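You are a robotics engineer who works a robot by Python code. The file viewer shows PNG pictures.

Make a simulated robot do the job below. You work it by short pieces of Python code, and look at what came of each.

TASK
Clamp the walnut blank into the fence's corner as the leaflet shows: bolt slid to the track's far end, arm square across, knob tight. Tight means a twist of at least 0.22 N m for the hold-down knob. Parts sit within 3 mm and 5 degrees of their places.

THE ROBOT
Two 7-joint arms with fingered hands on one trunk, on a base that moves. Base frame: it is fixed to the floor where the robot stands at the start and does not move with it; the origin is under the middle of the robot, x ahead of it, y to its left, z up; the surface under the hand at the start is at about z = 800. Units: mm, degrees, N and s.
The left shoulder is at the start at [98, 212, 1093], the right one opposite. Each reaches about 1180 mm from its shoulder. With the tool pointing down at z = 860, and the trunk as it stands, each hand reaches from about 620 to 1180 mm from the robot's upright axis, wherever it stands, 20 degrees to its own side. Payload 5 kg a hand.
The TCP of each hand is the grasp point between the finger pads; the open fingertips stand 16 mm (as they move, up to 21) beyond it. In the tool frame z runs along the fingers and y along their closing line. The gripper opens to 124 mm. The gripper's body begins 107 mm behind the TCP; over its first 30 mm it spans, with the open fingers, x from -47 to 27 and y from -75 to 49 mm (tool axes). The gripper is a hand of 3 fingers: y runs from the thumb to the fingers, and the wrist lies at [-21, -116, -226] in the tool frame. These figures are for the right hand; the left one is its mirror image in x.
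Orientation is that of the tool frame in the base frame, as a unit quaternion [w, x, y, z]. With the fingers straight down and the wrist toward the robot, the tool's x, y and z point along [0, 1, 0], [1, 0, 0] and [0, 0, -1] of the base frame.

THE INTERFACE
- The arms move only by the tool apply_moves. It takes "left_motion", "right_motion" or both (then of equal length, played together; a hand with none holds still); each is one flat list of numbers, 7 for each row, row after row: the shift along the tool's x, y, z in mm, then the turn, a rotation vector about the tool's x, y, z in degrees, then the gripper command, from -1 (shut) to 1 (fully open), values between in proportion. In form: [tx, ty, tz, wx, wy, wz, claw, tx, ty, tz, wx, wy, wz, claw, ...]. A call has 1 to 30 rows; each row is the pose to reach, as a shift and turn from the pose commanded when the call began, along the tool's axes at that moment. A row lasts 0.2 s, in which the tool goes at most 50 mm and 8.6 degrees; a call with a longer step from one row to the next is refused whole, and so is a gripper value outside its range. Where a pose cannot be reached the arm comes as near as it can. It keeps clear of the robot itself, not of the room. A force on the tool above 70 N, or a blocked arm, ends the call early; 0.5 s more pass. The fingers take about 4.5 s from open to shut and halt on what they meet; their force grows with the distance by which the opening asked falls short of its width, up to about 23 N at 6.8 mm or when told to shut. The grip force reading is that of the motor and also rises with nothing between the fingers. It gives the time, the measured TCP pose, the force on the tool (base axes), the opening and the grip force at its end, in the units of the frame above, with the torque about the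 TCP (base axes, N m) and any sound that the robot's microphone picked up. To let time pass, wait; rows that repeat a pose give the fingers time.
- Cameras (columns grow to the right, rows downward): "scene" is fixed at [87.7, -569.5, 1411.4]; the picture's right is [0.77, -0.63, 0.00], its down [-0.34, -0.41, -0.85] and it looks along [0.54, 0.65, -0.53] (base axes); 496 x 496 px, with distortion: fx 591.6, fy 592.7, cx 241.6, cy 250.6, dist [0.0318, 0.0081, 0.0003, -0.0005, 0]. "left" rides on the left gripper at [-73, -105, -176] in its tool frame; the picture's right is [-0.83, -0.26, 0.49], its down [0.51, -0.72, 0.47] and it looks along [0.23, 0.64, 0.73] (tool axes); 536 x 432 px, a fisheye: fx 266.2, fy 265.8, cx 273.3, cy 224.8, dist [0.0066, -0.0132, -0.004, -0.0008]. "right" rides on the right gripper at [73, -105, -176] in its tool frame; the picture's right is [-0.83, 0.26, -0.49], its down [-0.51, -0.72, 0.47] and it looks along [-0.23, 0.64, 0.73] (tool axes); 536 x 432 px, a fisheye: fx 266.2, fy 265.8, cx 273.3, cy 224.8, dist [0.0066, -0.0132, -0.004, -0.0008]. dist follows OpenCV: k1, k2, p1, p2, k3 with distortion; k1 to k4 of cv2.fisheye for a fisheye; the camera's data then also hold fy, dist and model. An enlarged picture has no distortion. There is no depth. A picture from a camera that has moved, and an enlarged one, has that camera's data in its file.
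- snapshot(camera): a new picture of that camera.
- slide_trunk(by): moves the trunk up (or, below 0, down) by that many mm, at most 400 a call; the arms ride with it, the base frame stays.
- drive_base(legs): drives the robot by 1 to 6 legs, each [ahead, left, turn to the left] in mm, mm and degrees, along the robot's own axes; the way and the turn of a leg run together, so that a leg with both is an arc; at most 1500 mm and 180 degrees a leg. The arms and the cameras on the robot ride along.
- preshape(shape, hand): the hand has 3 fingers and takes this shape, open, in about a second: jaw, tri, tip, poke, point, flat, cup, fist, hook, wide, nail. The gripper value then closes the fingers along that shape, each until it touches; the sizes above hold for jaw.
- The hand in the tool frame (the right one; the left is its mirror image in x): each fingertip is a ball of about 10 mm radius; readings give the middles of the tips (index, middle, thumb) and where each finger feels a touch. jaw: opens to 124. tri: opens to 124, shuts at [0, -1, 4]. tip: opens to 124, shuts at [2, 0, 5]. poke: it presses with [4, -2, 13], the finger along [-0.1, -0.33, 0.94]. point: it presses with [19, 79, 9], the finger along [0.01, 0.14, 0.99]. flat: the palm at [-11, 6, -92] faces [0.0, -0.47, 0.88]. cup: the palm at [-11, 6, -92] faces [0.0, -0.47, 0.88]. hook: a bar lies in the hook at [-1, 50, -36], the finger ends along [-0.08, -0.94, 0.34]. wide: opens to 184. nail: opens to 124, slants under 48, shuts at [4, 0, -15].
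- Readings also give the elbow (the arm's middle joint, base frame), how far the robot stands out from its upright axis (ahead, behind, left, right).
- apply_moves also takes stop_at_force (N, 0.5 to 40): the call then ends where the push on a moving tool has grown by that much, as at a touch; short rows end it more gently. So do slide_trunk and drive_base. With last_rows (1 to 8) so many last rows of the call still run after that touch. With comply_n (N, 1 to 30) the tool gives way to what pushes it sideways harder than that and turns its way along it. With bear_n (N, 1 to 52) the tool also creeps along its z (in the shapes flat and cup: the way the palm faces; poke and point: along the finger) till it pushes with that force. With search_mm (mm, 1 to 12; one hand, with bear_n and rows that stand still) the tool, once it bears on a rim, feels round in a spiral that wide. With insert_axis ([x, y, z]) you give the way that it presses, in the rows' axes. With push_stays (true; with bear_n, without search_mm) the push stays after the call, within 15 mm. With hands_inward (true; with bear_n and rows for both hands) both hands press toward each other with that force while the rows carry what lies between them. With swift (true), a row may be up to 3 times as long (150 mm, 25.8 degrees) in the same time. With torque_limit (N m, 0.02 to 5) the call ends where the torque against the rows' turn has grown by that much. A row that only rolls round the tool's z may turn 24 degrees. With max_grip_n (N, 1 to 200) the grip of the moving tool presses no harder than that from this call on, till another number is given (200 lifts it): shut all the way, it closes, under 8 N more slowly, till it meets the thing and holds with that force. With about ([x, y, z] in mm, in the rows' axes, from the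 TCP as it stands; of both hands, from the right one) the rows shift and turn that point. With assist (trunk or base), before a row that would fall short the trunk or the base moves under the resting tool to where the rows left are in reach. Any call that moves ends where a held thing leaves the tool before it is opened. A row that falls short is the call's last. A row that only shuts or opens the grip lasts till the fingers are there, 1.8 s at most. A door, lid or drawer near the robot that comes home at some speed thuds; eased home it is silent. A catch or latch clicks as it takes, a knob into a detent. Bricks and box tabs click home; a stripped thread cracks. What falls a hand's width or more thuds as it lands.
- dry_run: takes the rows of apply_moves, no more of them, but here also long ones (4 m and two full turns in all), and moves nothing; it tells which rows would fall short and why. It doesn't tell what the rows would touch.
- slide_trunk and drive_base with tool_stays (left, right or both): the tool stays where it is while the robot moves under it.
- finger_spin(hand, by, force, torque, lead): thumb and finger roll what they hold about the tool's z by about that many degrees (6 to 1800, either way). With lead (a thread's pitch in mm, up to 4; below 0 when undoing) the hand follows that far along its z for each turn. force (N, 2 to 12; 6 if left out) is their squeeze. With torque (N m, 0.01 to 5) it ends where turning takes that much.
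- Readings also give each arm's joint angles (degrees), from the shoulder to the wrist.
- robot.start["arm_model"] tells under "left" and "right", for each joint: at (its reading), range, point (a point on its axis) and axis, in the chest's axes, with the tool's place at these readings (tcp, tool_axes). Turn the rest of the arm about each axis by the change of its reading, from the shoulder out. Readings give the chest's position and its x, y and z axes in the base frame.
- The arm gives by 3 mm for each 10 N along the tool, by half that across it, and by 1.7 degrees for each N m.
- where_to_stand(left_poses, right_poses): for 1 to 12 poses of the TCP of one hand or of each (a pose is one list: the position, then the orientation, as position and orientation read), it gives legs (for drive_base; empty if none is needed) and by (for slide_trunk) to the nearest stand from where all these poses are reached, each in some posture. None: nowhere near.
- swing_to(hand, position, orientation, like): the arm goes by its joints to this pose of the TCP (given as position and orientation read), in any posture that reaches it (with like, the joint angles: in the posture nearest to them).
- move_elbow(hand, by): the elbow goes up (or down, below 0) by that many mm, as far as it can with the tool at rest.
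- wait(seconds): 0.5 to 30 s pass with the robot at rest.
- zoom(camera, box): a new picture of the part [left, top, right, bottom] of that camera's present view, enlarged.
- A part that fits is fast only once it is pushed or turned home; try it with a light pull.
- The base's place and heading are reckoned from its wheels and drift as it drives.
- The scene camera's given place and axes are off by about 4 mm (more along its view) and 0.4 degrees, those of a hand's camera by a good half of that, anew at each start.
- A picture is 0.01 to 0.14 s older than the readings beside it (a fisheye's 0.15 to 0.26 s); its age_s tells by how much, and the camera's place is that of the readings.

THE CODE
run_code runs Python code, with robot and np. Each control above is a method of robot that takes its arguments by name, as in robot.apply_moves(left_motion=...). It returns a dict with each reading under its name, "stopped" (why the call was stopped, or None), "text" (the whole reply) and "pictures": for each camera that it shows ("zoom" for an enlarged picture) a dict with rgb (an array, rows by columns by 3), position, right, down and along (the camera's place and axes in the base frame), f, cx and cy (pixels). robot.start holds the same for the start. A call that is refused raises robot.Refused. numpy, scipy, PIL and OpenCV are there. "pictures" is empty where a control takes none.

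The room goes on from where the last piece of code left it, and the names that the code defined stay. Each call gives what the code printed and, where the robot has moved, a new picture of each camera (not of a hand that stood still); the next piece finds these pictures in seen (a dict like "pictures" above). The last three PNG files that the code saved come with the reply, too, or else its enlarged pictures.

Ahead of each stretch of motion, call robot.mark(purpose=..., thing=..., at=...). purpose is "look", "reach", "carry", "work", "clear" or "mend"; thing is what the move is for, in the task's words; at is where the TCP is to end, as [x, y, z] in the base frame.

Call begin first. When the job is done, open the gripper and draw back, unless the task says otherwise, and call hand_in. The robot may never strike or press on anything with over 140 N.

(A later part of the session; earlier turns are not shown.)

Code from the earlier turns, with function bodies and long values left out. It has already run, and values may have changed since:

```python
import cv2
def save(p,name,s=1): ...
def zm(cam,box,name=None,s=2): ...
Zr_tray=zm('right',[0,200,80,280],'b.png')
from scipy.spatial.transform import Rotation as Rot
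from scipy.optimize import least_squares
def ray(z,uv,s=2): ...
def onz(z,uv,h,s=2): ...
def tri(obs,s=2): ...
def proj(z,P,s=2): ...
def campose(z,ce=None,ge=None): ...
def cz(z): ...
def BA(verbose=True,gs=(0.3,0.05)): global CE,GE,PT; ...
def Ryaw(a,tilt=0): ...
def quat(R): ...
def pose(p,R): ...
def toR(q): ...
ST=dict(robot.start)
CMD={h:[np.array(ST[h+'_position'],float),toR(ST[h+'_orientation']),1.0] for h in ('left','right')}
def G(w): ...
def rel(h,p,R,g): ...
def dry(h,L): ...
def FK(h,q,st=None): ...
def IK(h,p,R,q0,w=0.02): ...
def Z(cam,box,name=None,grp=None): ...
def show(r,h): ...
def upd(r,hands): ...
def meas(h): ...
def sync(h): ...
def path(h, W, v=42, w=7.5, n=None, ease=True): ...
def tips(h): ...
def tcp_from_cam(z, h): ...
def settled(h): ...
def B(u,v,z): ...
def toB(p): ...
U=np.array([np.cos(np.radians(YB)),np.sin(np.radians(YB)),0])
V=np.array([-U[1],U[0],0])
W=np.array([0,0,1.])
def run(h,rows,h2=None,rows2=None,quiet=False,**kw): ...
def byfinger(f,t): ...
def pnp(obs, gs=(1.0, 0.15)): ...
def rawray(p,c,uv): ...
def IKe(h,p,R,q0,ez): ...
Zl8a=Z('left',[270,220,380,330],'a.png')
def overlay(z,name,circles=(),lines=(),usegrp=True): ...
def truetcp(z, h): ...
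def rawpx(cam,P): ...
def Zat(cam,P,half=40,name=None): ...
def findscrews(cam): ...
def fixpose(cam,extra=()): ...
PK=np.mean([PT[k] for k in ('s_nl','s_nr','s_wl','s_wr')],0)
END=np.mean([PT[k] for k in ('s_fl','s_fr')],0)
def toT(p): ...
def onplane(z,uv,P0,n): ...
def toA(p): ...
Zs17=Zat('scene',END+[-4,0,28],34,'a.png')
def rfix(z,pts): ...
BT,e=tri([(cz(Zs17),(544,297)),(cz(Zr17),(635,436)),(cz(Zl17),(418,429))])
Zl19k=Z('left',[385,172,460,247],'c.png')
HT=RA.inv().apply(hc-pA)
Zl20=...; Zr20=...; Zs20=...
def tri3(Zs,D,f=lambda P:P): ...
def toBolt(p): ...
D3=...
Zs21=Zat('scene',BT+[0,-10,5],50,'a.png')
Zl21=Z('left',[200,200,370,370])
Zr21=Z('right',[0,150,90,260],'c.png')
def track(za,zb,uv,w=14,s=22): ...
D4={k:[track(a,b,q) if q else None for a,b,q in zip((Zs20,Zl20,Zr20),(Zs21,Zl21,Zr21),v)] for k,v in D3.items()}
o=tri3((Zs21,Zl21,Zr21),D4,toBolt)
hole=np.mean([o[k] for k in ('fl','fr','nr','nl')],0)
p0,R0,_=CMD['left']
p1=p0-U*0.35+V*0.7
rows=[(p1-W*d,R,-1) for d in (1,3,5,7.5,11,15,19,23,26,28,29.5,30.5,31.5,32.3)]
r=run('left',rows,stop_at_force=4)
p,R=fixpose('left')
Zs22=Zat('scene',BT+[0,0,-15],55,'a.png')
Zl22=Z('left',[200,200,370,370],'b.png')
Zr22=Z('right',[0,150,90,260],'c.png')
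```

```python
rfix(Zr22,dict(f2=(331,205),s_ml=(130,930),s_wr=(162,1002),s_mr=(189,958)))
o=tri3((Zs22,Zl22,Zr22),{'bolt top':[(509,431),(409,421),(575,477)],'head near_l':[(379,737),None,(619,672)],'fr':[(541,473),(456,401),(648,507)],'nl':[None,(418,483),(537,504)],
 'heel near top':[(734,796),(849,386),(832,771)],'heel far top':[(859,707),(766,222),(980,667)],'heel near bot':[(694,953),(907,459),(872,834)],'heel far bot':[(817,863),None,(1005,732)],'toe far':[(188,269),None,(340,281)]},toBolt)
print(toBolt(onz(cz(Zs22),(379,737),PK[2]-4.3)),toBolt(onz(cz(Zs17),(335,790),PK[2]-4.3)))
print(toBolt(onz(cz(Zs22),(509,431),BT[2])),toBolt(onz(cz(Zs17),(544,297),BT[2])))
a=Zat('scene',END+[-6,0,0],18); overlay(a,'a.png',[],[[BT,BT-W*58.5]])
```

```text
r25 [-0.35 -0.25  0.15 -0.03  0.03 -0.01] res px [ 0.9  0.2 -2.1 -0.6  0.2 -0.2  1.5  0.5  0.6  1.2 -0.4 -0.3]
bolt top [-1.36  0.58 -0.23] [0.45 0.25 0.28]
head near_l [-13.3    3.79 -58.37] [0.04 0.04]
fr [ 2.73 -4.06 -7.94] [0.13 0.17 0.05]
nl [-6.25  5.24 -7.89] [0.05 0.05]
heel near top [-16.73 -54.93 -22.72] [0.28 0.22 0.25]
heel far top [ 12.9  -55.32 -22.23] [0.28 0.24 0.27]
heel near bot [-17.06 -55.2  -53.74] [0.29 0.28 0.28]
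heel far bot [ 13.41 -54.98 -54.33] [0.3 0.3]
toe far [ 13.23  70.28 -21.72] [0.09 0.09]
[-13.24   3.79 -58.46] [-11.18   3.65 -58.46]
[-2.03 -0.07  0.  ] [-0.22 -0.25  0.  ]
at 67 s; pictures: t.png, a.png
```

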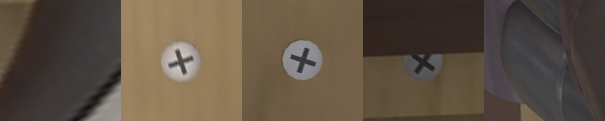

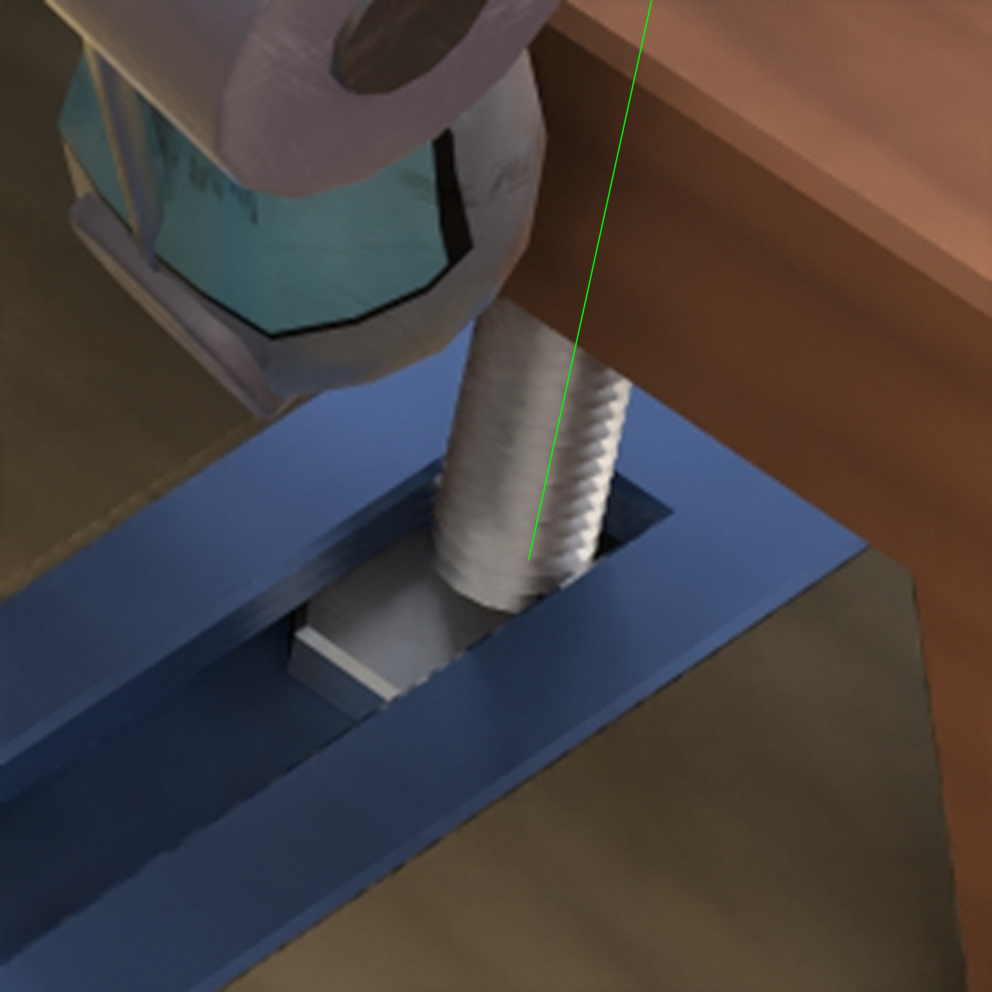

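```python
p0,R,_=CMD['left']
robot.mark(purpose='work',thing='hold-down arm',at=list(p0+U*2.6))
rows=[(p0+U*0.8+W*0.6,R,-1),(p0+U*1.8+W*0.6,R,-1),(p0+U*2.6+W*0.5,R,-1),(p0+U*2.6+W*0.1,R,-1),(p0+U*2.6+W*0.1,R,-1)]
r=run('left',rows,stop_at_force=5)
p,R=fixpose('left')
Zs23=Zat('scene',BT+[0,0,-15],55,'a.png'); Zl23=Z('left',[200,200,370,370]); Zr23=Z('right',[0,150,90,260])
rfix(Zr23,{k:track(Zr22,Zr23,uv) for k,uv in dict(f2=(331,205),s_ml=(130,930),s_wr=(162,1002),s_mr=(189,958)).items()})
D5={'bolt top':[(509,431),(409,421),(575,477)],'head near_l':[(379,737),None,(619,672)],'fr':[(541,473),(456,401),(648,507)],'nl':[None,(418,483),(537,504)],
 'heel near top':[(734,796),(849,386),(832,771)],'heel far top':[(859,707),(766,222),(980,667)],'toe far':[(188,269),None,(340,281)]}
D6={k:[track(a,b,q,w=30 if k=='bolt top' else 14,s=32) if q else None for a,b,q in zip((Zs22,Zl22,Zr22),(Zs23,Zl23,Zr23),v)] for k,v in D5.items()}
o=tri3((Zs23,Zl23,Zr23),D6,toBolt)
print(toBolt(onz(cz(Zs23),D6['head near_l'][0],PK[2]-4.3)))
a=Zat('scene',END+[-6,0,0],18); overlay(a,'b.png',[],[[BT,BT-W*58.5]])
```

```text
stopped: None t 68.3
   left_position [679.0, -251.5, 864.5]
   left_orientation [0.006, 0.721, 0.693, -0.006]
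   left_force [-0.7, -0.5, 2.7]
   left_torque [0.02, -0.01, -0.03]
   left_opening 28.5
   left_grip_force 9.7
   left_shape tri
   left_fingertips [[-13.6, 23.0, 3.5], [11.5, 23.1, 4.9], [-1.4, -25.0, 2.7]]
   left_touch [[-12.5, 15.0, 4.6], [11.7, 15.3, 5.1], [-0.2, -16.8, 2.2]]
   left_joint angles [126.9, 5.4, -91.6, 101.8, 53.8, -90.3, 94.9]
   left_elbow [573.7, 220.1, 1102.0]
   left joints allow a turn about the tool's z of [240.0, -110.0]
   base [1.6, -0.1, -0.6] chest [80.9, -0.1, 1104.7]
   cmd [ 679.1  -253.52  864.8 ] err [-0.1   2.02 -0.3 ] [ 0.33 -0.03  0.01]
['scr_nr', 'scr_fr', 'f1']
l26 [ 0.76  0.45  1.06 -0.03  0.13 -0.09] res px [ 0.9  0.4 -1.5  0.7  0.4 -1. ]
true tcp [ 678.01 -252.67  864.63] minus cmd [-1.09  0.85 -0.17] [ 0.17 -0.01 -0.02]
r26 [-0.28 -0.22  0.08 -0.03  0.01  0.02] res px [ 0.5  0.2 -1.3 -0.7  0.  -0.5  1.2  0.3  0.6  1.6 -0.3 -0.2]
bolt top [-0.52  0.63 -0.12] [0.43 0.23 0.33]
head near_l [ -4.33   9.89 -66.67] [1.17 1.17]
fr [ 4.4  -3.59 -8.16] [0.18 0.1  0.12]
nl [-5.17  5.3  -7.43] [0.17 0.17]
heel near top [-15.03 -54.75 -22.73] [0.26 0.21 0.23]
heel far top [ 14.66 -55.06 -22.41] [0.32 0.3  0.3 ]
toe far [ 14.61  70.43 -21.65] [0.1 0.1]
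[-12.94   3.84 -58.46]
at 68 s; pictures: scene, a.png, t.png, b.png
```

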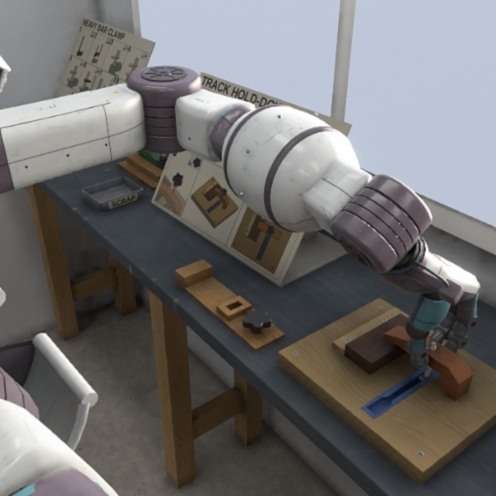

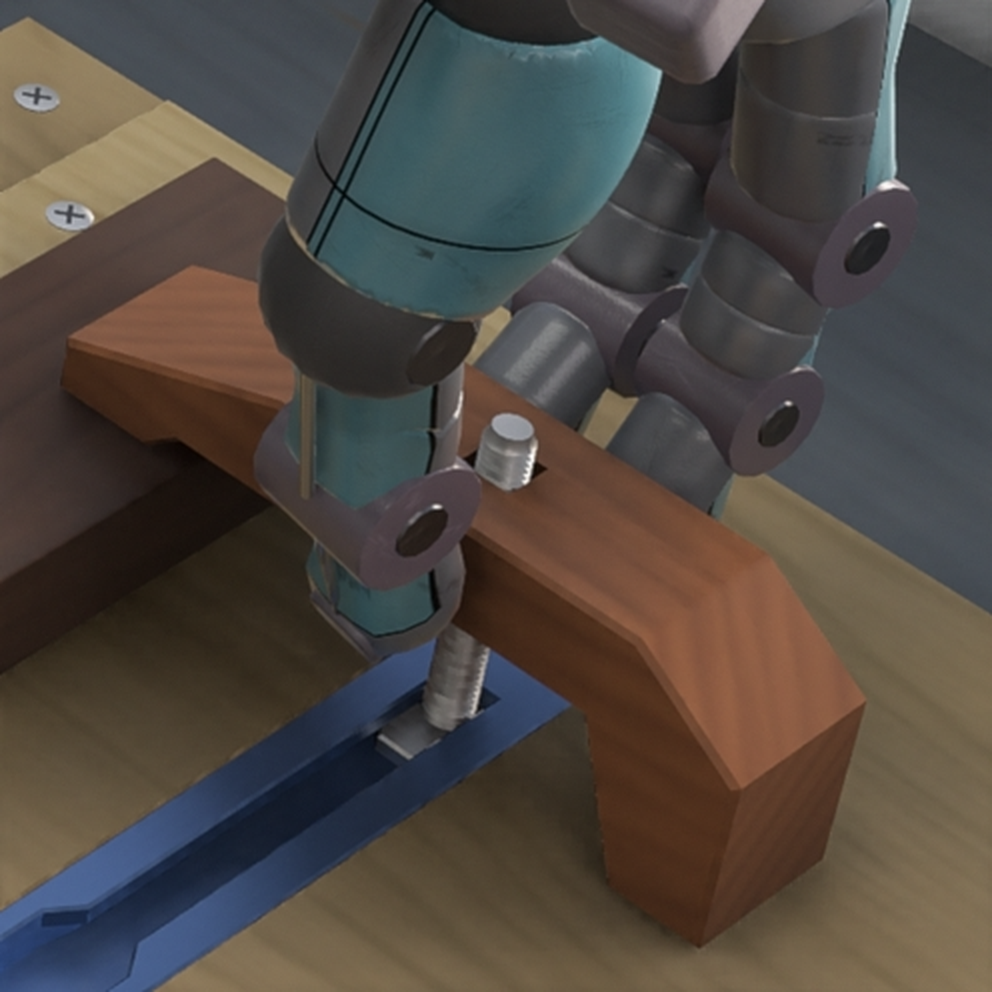

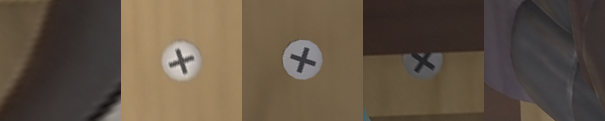

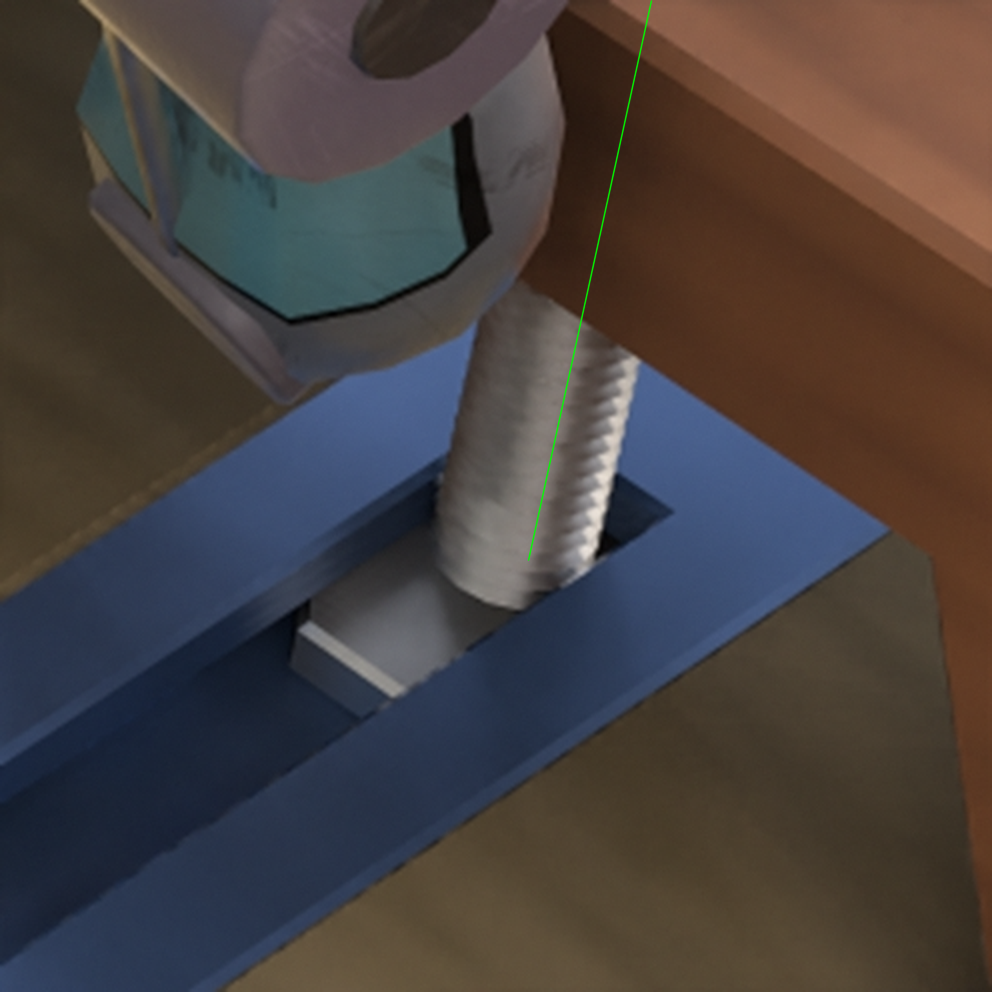

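```python
p0,R,_=CMD['left']; Rt=Rot.from_rotvec(V*-2.0,degrees=True)*R
robot.mark(purpose='work',thing='bolt',at=list(p0+U*0.3))
rows=[(p0+U*0.6+W*1.2-V*0.3,Rt,-1),(p0+U*1.8+W*1.5-V*0.5,Rt,-1),(p0+U*2.9+W*1.5-V*0.5,Rt,-1),(p0+U*2.9+W*1.5-V*0.5,Rt,-1),(p0+U*1.2+W*1.3-V*0.5,R,-1),(p0+U*0.1+W*0.6-V*0.5,R,-1),(p0+U*0.1+W*0.3-V*0.5,R,-1),(p0+U*0.1+W*0.3-V*0.5,R,-1)]
r=run('left',rows)
p,R=fixpose('left')
Zs24=Zat('scene',BT+[0,0,-15],55,'a.png'); Zl24=Z('left',[200,200,370,370]); Zr24=Z('right',[0,150,90,260])
rfix(Zr24,{k:track(Zr22,Zr24,uv) for k,uv in dict(f2=(331,205),s_ml=(130,930),s_wr=(162,1002),s_mr=(189,958)).items()})
D5['head near_l'][2]=None
D6={k:[track(a,b,q,w=30 if k=='bolt top' else 14,s=32) if q else None for a,b,q in zip((Zs22,Zl22,Zr22),(Zs24,Zl24,Zr24),v)] for k,v in D5.items()}
print('foot',toBolt(onz(cz(Zs24),D6.pop('head near_l')[0],PK[2]-4.3)))
o=tri3((Zs24,Zl24,Zr24),D6,toBolt)
a=Zat('scene',END+[-6,0,0],18); overlay(a,'b.png',[],[[BT,BT-W*58.5]])
```

```text
stopped: None t 70.1
   left_position [678.9, -251.8, 865.1]
   left_orientation [0.006, 0.722, 0.692, -0.009]
   left_force [0.8, 0.9, 1.8]
   left_torque [0.09, 0.0, 0.02]
   left_opening 27.9
   left_grip_force 9.9
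   left_shape tri
   left_fingertips [[-13.6, 23.0, 3.5], [11.5, 23.1, 4.9], [-1.3, -24.8, 4.1]]
   left_touch [[-12.6, 15.1, 3.9], [12.7, 14.9, 4.8], [-1.1, -16.8, 4.0]]
   left_joint angles [126.7, 5.5, -91.3, 101.6, 53.8, -90.2, 94.6]
   left_elbow [578.2, 220.5, 1100.2]
   left joints allow a turn about the tool's z of [240.0, -110.0]
   base [1.6, -0.1, -0.6] chest [81.1, -0.1, 1104.7]
   cmd [ 679.18 -254.03  865.1 ] err [-0.28  2.23  0.  ] [ 0.09  0.21 -0.15]
['scr_nr', 'scr_fr', 'f1']
l27 [ 0.09  0.19 -0.23  0.02  0.18 -0.06] res px [ 1.1  0.7 -1.9  0.7  0.5 -1.3]
true tcp [ 679.25 -252.92  864.91] minus cmd [ 0.07  1.1  -0.19] [ 0.01  0.18 -0.09]
r27 [-0.19 -0.22  0.08 -0.05 -0.    0.02] res px [ 0.5  0.3 -2.7  0.2 -0.3 -0.5  2.9 -0.8  0.6  1.6 -0.3 -0.1]
foot [-11.55   3.6  -58.46]
bolt top [ 0.35  0.27 -0.33] [0.46 0.08 0.4 ]
fr [ 5.5  -3.92 -8.44] [0.38 0.42 0.23]
nl [-4.35  4.8  -7.42] [0.27 0.27]
heel near top [-12.91 -55.45 -23.01] [0.29 0.15 0.26]
heel far top [ 16.72 -55.41 -22.41] [0.26 0.19 0.28]
toe far [ 14.86  70.19 -21.83] [0.1 0.1]
at 70 s; pictures: scene, a.png, t.png, b.png
```

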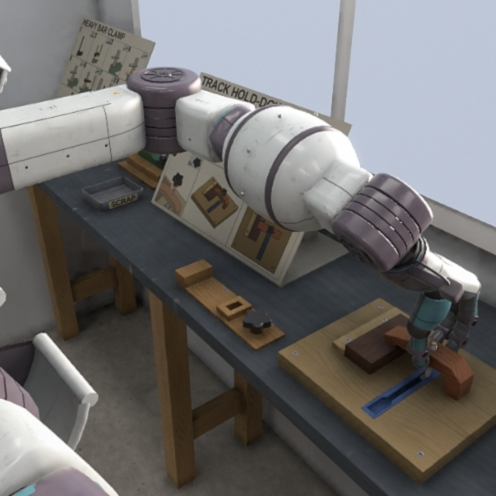

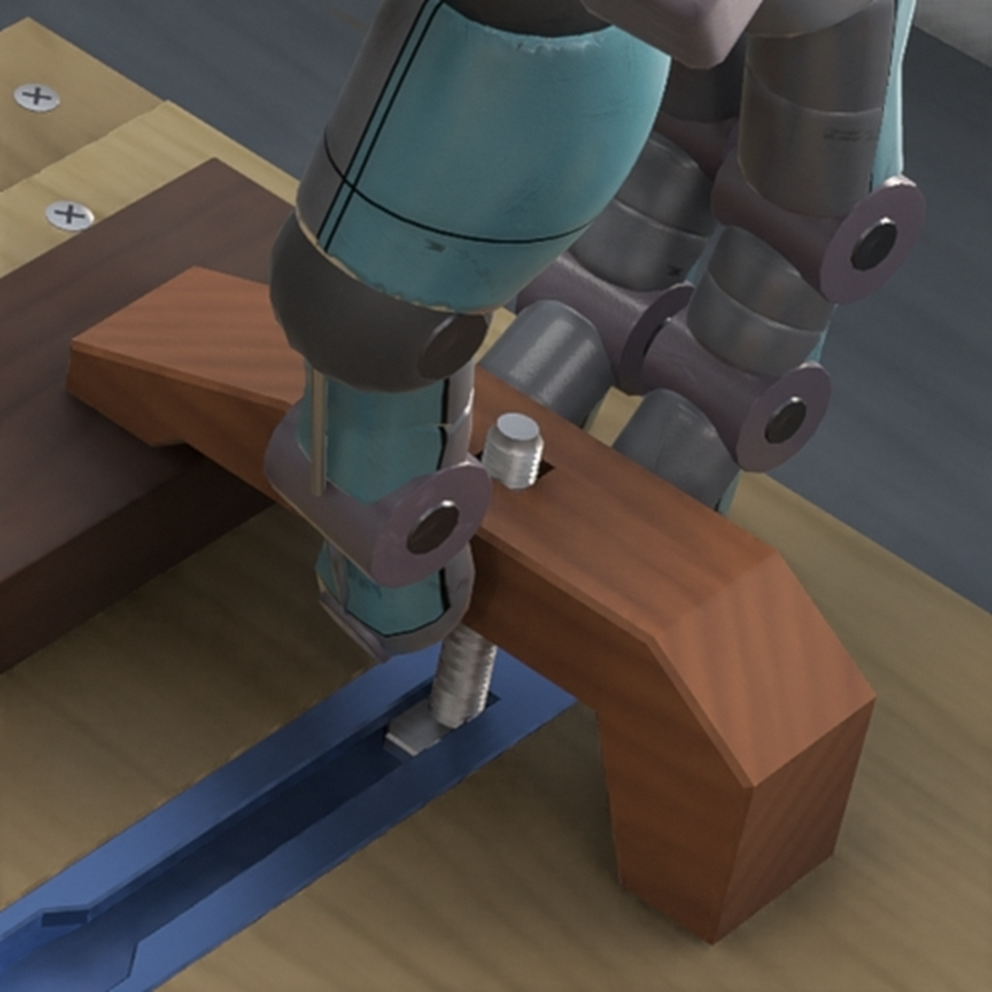

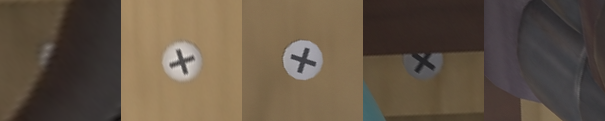

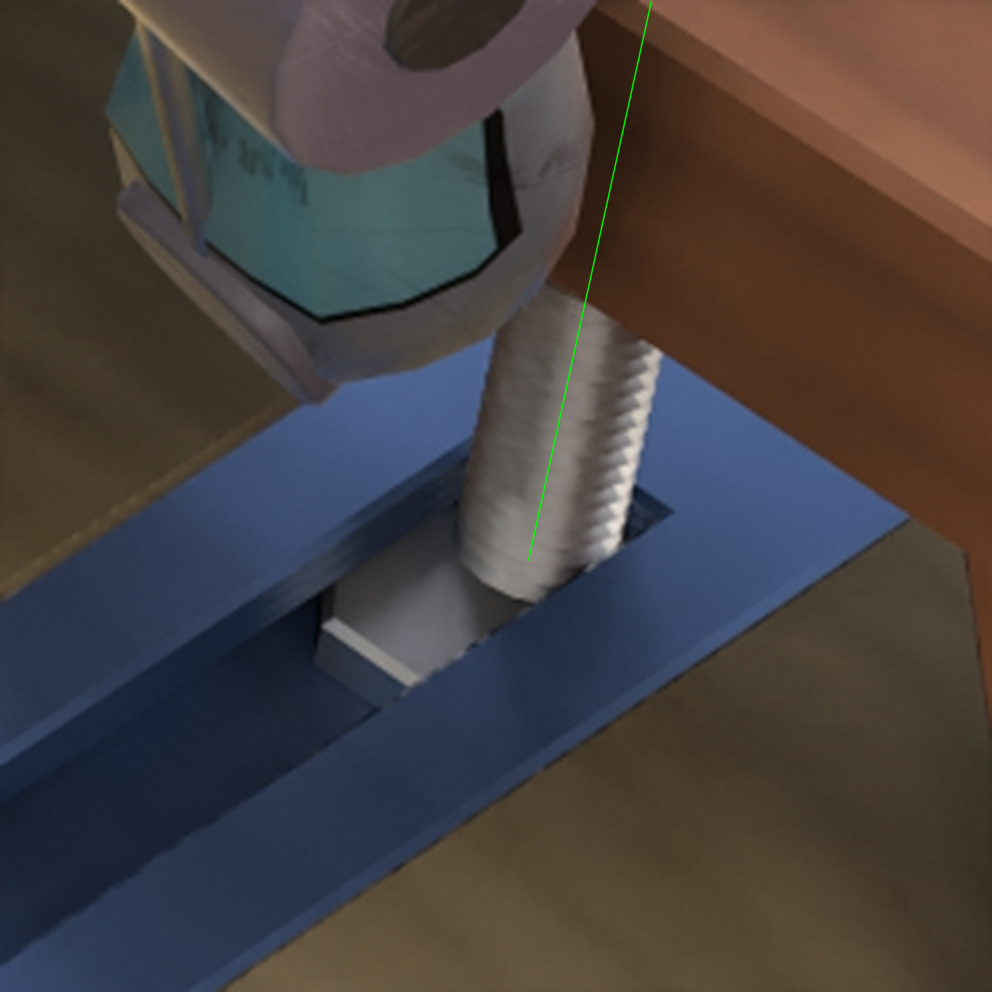

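```python
def ortho(z,c,half=35,n=351):
    g=np.linspace(-half,half,n); A,Bm=np.meshgrid(g,g)
    P=np.asarray(c)+np.stack([-Bm,-A,0*A],-1); m=proj(cz(z),P.reshape(-1,3),s=1).reshape(n,n,2).astype(np.float32)
    return cv2.remap(z['rgb'],m[...,0],m[...,1],cv2.INTER_CUBIC)
# top-face outline points
O1=[(172,657),(185,683),(220,697),(290,696),(360,690),(400,701),(445,740),(490,765),(531,777),(572,776),(605,755),(630,710),(642,660),(665,622),(700,603),(770,573),(815,545),(835,512),(822,477),(780,452),(715,430),(675,418),(652,388),(640,335),(615,293),(580,281),(520,293),(460,328),(415,360),(375,369),(300,366),(240,374),(205,395),(193,430),(210,475),(230,515),(226,550),(195,598)]
O2=[(355,280),(365,298),(400,317),(422,343),(426,400),(440,425),(465,432),(500,417),(535,385),(570,375),(630,378),(660,365),(673,335),(662,295),(648,260),(660,222),(682,178),(676,152),(650,142),(610,147),(578,152),(550,138),(510,111),(478,115),(457,145),(440,190),(415,218),(375,242)]
def starr(th,a): return a[0]+a[1]*np.cos(5*th)+a[2]*np.cos(10*th)
def f(x):
    r=[]
    for z,O in ((Zl19k,O1),(Zl8a,O2)):
        P=np.array([onz(cz(z),uv,x[2]) for uv in O])-x[:3]; th=np.arctan2(P[:,1],P[:,0])-np.radians(x[3]); r+=list(np.hypot(P[:,0],P[:,1])-starr(th,x[4:]))
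    return r
best=min([least_squares(f,[570,-10,833,a,21,4,0]) for a in (0,24,48)],key=lambda s:s.cost); KX=best.x; print(KX,np.std(best.fun))
th=np.linspace(0,2*np.pi,121)
def star(c,ang,grow=0): r=starr(th,KX[4:])+grow; a=th+np.radians(ang); return np.asarray(c)+np.stack([r*np.cos(a),r*np.sin(a),0*a],1)
def circ(c,r): return np.asarray(c)+np.stack([r*np.cos(th),r*np.sin(th),0*th],1)
Zs_k=Zat('scene',KX[:3]-[0,0,10],25)
Ls=[star(KX[:3],KX[3]),star(KX[:3]-[0,0,12],KX[3],1.2),circ([KX[0],KX[1],806.3],11)]
overlay(Zs_k,'a.png',[],Ls); overlay(Zr_tray,'b.png',[],Ls)
Zleaf=Z('scene',[150,140,210,215],'c.png')
```

```text
[566.37 -11.66 838.03  51.63  18.12  -3.39   0.19] 0.2223076889386753
at 70 s; pictures: a.png, b.png, c.png
```

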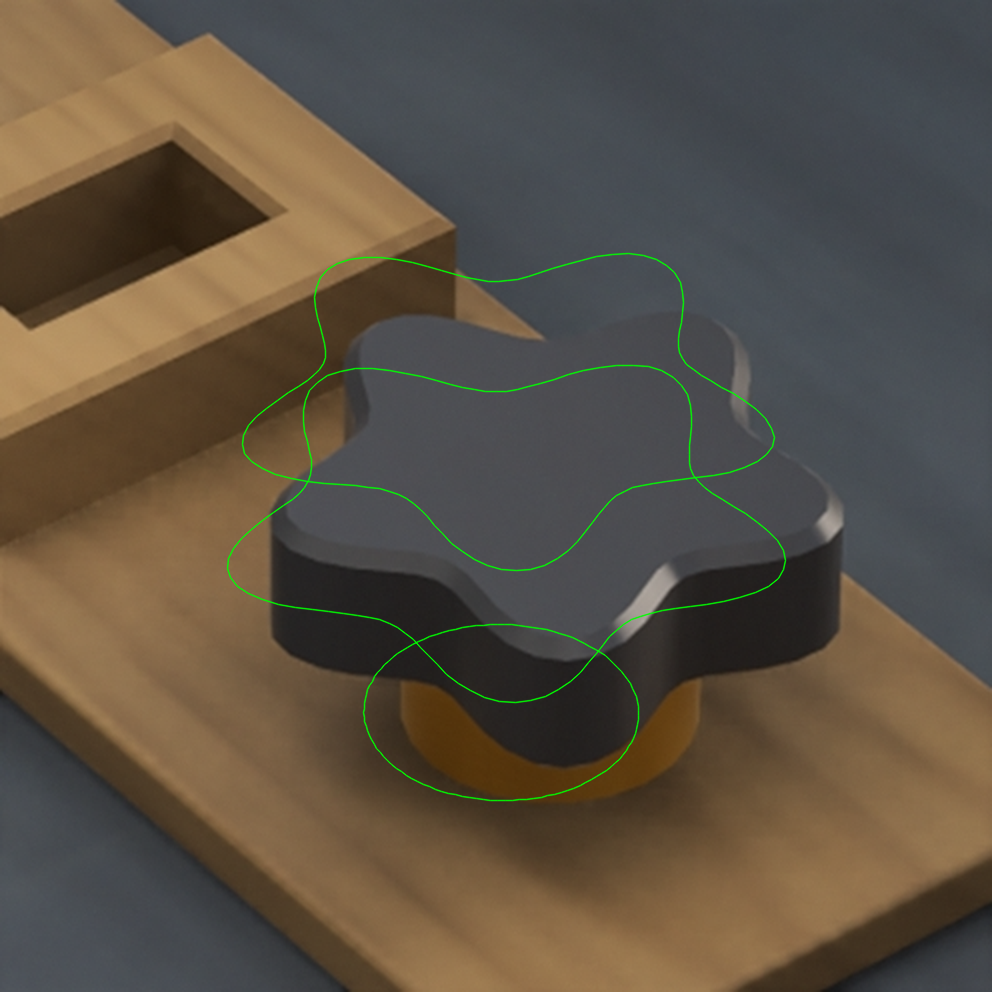

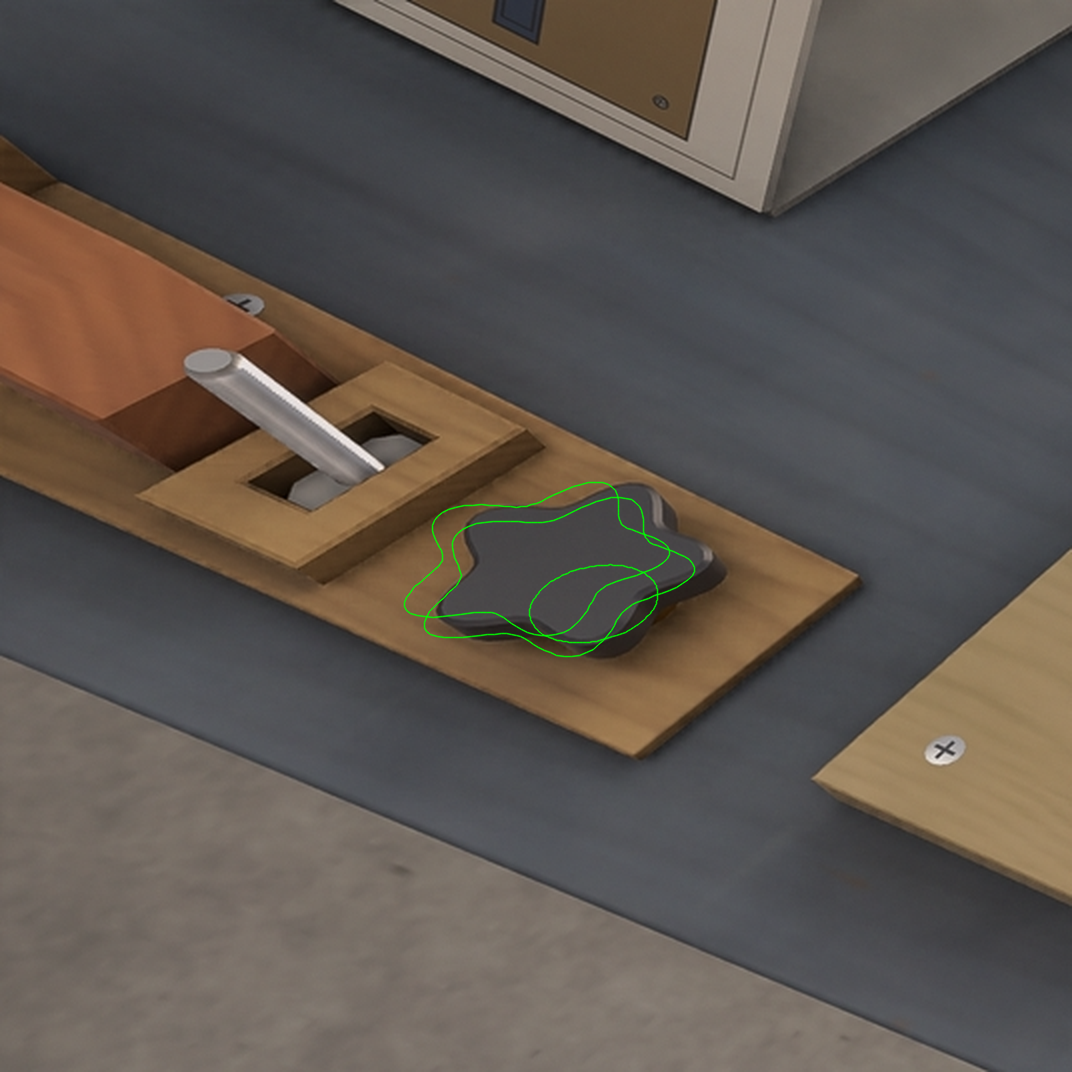

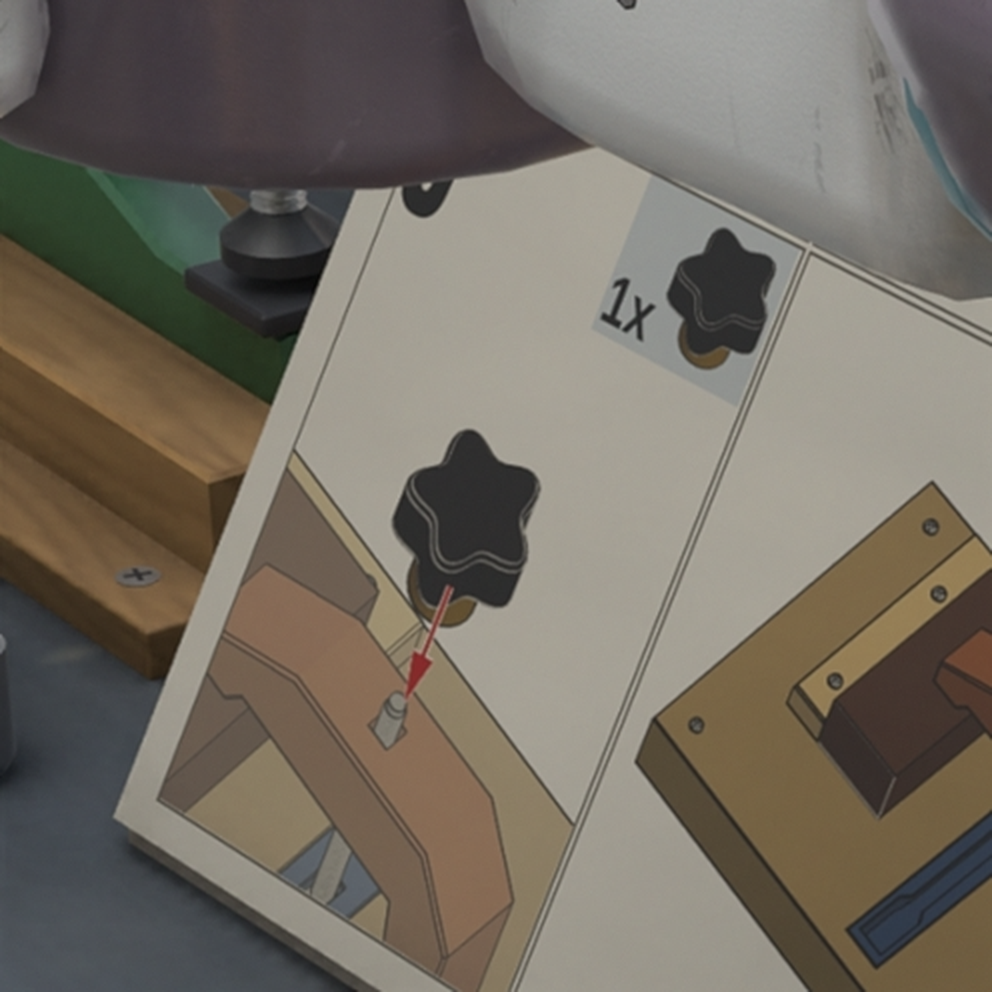

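```python
O3=[(287,512),(305,535),(360,544),(420,550),(455,567),(495,615),(530,638),(568,646),(605,634),(640,595),(670,562),(705,551),(770,543),(812,528),(830,506),(815,477),(770,450),(738,427),(731,405),(735,355),(722,325),(680,312),(620,322),(555,338),(490,329),(420,316),(378,325),(360,355),(370,405),(362,432),(320,465)]
O4=[(440,608),(455,622),(490,622),(530,617),(560,632),(585,641),(615,625),(636,598),(670,582),(700,564),(700,548),(675,537),(653,522),(652,497),(634,484),(600,492),(565,507),(520,505),(482,511),(466,530),(477,560),(460,583)]
def f(x):
    r=[]
    for z,O in ((Zl19k,O1),(Zl8a,O2),(Zs_k,O3),(Zr_tray,O4)):
        P=np.array([onz(cz(z),uv,x[2]) for uv in O])-x[:3]; th=np.arctan2(P[:,1],P[:,0])-np.radians(x[3]); r+=list(np.hypot(P[:,0],P[:,1])-starr(th,x[4:]))
    return r
best=least_squares(f,[568,-15,832,15.6,18.5,3.4,0]); KX=best.x; print(KX,np.std(best.fun))
Ls=[star(KX[:3],KX[3]),star(KX[:3]-[0,0,12],KX[3],1.0),circ([KX[0],KX[1],806.3],12)]
overlay(Zs_k,'a.png',[],Ls)
# wrist sweep for the turning strokes
for ez in (1050,1150):
    q=np.array(ST['left_joint angles'])
    for a in (0,36,70,36,0,-40,-80,-110,-146,-180,-200):
        q,e=IKe('left',BT+[0,0,20],Ryaw(a),q,ez); print(ez,a,q.round(),round(e,1),FK('left',q)[2][3:6].round().tolist())
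```

```text
[569.69 -13.9  831.36  15.45  18.74   3.51   0.21] 0.33426518439402164
1050 0 [ 120.    3.  -81.  101.   48. -102.   89.] 0.0 [[575.0, 204.0, 1050.0], [595.0, 61.0, 1072.0], [562.0, -232.0, 1124.0]]
1050 36 [ 120.   -5.  -80.   90.   51. -122.  118.] 0.0 [[569.0, 132.0, 1050.0], [594.0, -10.0, 1071.0], [572.0, -305.0, 1124.0]]
1050 70 [ 120.  -12.  -79.   76.   62. -133.  147.] 0.0 [[556.0, 77.0, 1050.0], [600.0, -60.0, 1070.0], [618.0, -355.0, 1124.0]]
1050 36 [ 120.   -5.  -80.   90.   51. -122.  118.] 0.0 [[569.0, 132.0, 1050.0], [594.0, -10.0, 1071.0], [572.0, -305.0, 1124.0]]
1050 0 [ 120.    3.  -81.  101.   48. -102.   89.] 0.0 [[575.0, 204.0, 1050.0], [595.0, 61.0, 1072.0], [562.0, -232.0, 1124.0]]
1050 -40 [120.  12. -80. 103.  58. -76.  52.] 0.0 [[571.0, 273.0, 1050.0], [606.0, 133.0, 1072.0], [603.0, -163.0, 1124.0]]
1050 -80 [120.  13. -79.  94.  85. -63.   0.] 0.0 [[569.0, 287.0, 1050.0], [628.0, 155.0, 1071.0], [679.0, -136.0, 1124.0]]
1050 -110 [120.   9. -78.  83. 105. -71. -39.] 0.0 [[573.0, 253.0, 1050.0], [649.0, 130.0, 1071.0], [738.0, -152.0, 1124.0]]
1050 -146 [120.  -0. -76.  67. 115. -93. -76.] 0.0 [[574.0, 175.0, 1050.0], [664.0, 62.0, 1069.0], [786.0, -207.0, 1124.0]]
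1050 -180 [ 119.  -10.  -73.   55.  110. -115. -106.] 0.0 [[561.0, 94.0, 1050.0], [657.0, -14.0, 1067.0], [794.0, -275.0, 1124.0]]
1050 -200 [ 119.  -15.  -72.   51.  102. -126. -125.] 0.0 [[550.0, 58.0, 1050.0], [645.0, -51.0, 1066.0], [779.0, -313.0, 1124.0]]
1150 0 [133.   4. -93. 101.  60. -91.  97.] 0.0 [[574.0, 210.0, 1150.0], [594.0, 65.0, 1144.0], [562.0, -232.0, 1124.0]]
1150 36 [ 133.   -5.  -93.   90.   68. -109.  126.] 0.0 [[568.0, 138.0, 1150.0], [593.0, -6.0, 1145.0], [572.0, -305.0, 1124.0]]
1150 70 [ 133.  -11.  -95.   76.   83. -120.  153.] 0.0 [[556.0, 83.0, 1150.0], [600.0, -56.0, 1145.0], [618.0, -355.0, 1124.0]]
1150 36 [ 133.   -5.  -93.   90.   68. -109.  126.] 0.0 [[568.0, 138.0, 1150.0], [593.0, -6.0, 1145.0], [572.0, -305.0, 1124.0]]
1150 0 [133.   4. -93. 101.  60. -91.  97.] 0.0 [[574.0, 210.0, 1150.0], [594.0, 65.0, 1144.0], [562.0, -232.0, 1124.0]]
1150 -40 [133.  12. -94. 103.  65. -64.  59.] 0.0 [[569.0, 278.0, 1150.0], [604.0, 137.0, 1144.0], [603.0, -163.0, 1124.0]]
1150 -80 [133.  14. -95.  94.  97. -49.  -0.] 0.0 [[567.0, 292.0, 1150.0], [627.0, 159.0, 1145.0], [679.0, -136.0, 1124.0]]
1150 -110 [133.  10. -96.  83. 123. -58. -46.] 0.0 [[571.0, 258.0, 1150.0], [648.0, 134.0, 1145.0], [738.0, -152.0, 1124.0]]
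1150 -146 [133.   1. -98.  67. 137. -81. -85.] 0.0 [[573.0, 181.0, 1150.0], [663.0, 66.0, 1146.0], [786.0, -207.0, 1124.0]]
1150 -180 [ 134.   -9. -100.   55.  136. -102. -115.] 0.0 [[561.0, 101.0, 1150.0], [657.0, -9.0, 1147.0], [794.0, -275.0, 1124.0]]
1150 -200 [ 134.  -14. -100.   51.  130. -112. -132.] 0.0 [[551.0, 65.0, 1150.0], [645.0, -46.0, 1147.0], [779.0, -313.0, 1124.0]]
at 70 s; pictures: a.png
```

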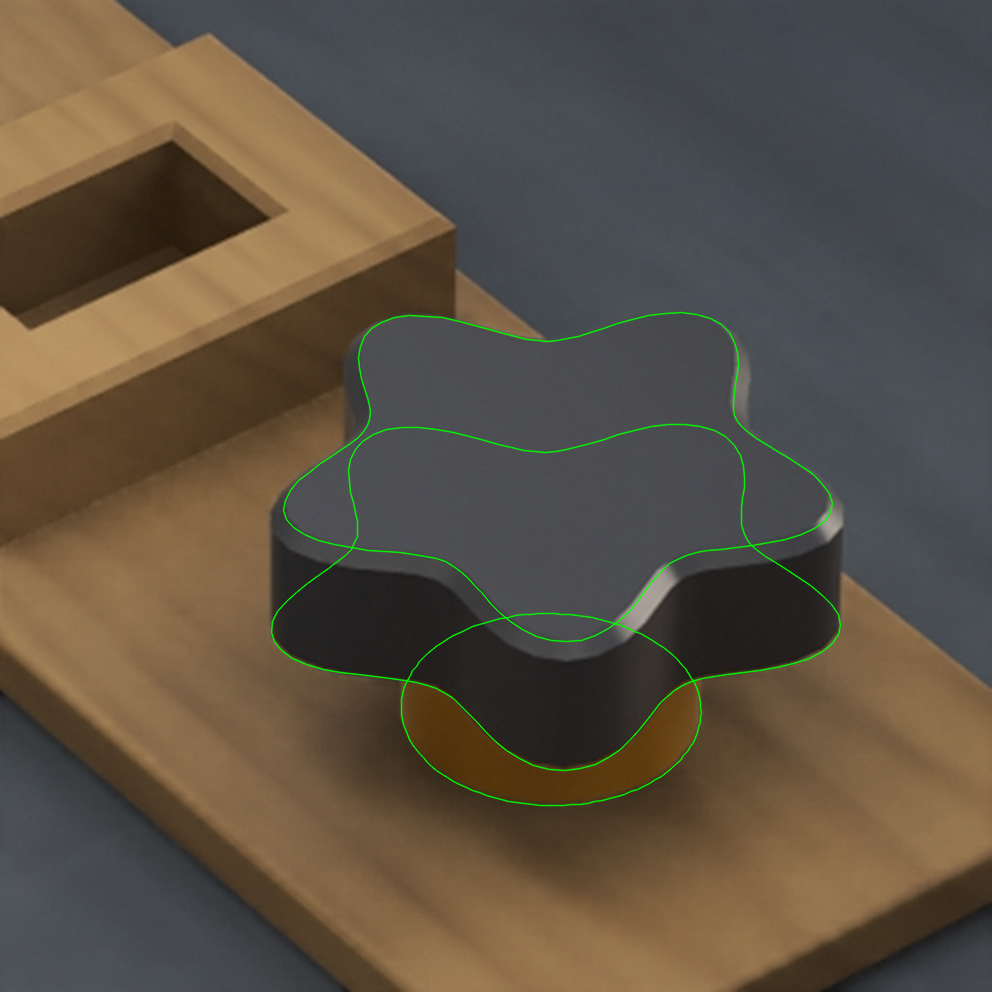

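```python
p0,R0,_=CMD['left']; g=G(50)
robot.mark(purpose='clear',thing='hold-down arm',at=list(p0+W*40))
r1=[(p0,R0,G(46))]+[(p0+W*d,R0,g) for d in (5,16,32)]
r=run('left',r1[:1],quiet=True); print(r['stopped'],r['left_opening'])
if not r['stopped'] and r['left_opening']>38:
    robot.mark(purpose='reach',thing='knob',at=[KX[0],KX[1],829.5])
    R=Ryaw(KX[3]); tg=np.array([KX[0],KX[1]-0.6,829.0])
    sv=CMD['left'];CMD['left']=list(r1[-1]); r2=path('left',[((660,-215,918),Ryaw(2),g),((590,-55,900),Ryaw(13),g),(tg+W*28,R,g),(tg,R,g)],v=26);CMD['left']=sv
    rows=r1[1:]+r2+[r2[-1]]*2
    d=robot.dry_run(left_motion=sum([rel('left',*x) for x in rows],[])); print(len(rows),d['text'])
    if 'short' not in d['text']:
        r=run('left',rows)
        p,R=fixpose('left'); print('knob in tool',R.inv().apply(KX[:3]-p))
        Zs25=Zat('scene',KX[:3],42,'a.png'); Zl25=Z('left',[215,215,345,345]); overlay(Zl25,'b.png',[],[star(KX[:3],KX[3])])
        Zs25b=Zat('scene',BT+[0,0,-15],55,'c.png'); Zr25=Z('right',[0,150,90,260])
```

```text
None 44.7
20 every row is in reach
left fingertips at the last pose, as now bent (base frame): [[604.0, -18.0, 823.0], [597.0, 6.0, 823.0], [537.0, -23.0, 824.0]]
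stopped: None t 75.6
   left_position [569.8, -13.6, 828.1]
   left_orientation [0.0, 0.607, 0.795, -0.002]
   left_force [0.0, -0.8, -0.3]
   left_mean force [-0.39, 0.07, -0.45]
   left_torque [0.02, -0.03, 0.0]
   left_opening 48.8
   left_grip_force 0.1
   left_shape tri
   left_fingertips [[-13.0, 35.0, 4.8], [12.3, 34.3, 4.3], [0.1, -35.9, 3.9]]
   left_joint angles [130.9, 28.0, -100.6, 133.8, 55.9, -100.2, 120.6]
   left_elbow [534.4, 406.5, 1126.5]
   right_mean force [0.07, 0.46, 0.14]
   left joints allow a turn about the tool's z of [280.0, -50.0]
   base [1.6, -0.1, -0.6] chest [80.5, -1.2, 1104.0]
   cmd [569.69 -14.5  829.  ] err [ 0.11  0.9  -0.9 ] [-0.18  0.14 -0.18]
['scr_nl', 'scr_fl', 'f1', 'f2']
l29 [0.72 0.13 0.12 0.02 0.11 0.09] res px [ 0.   0.2  0.8 -0.4 -0.2 -0.4 -0.4  0.5]
true tcp [570.29 -16.02 828.59] minus cmd [ 0.61 -1.52 -0.41] [-0.22  0.02 -0.2 ]
knob in tool [ 2.19 -0.03 -2.77]
at 76 s; pictures: scene, left, a.png, b.png, c.png
```

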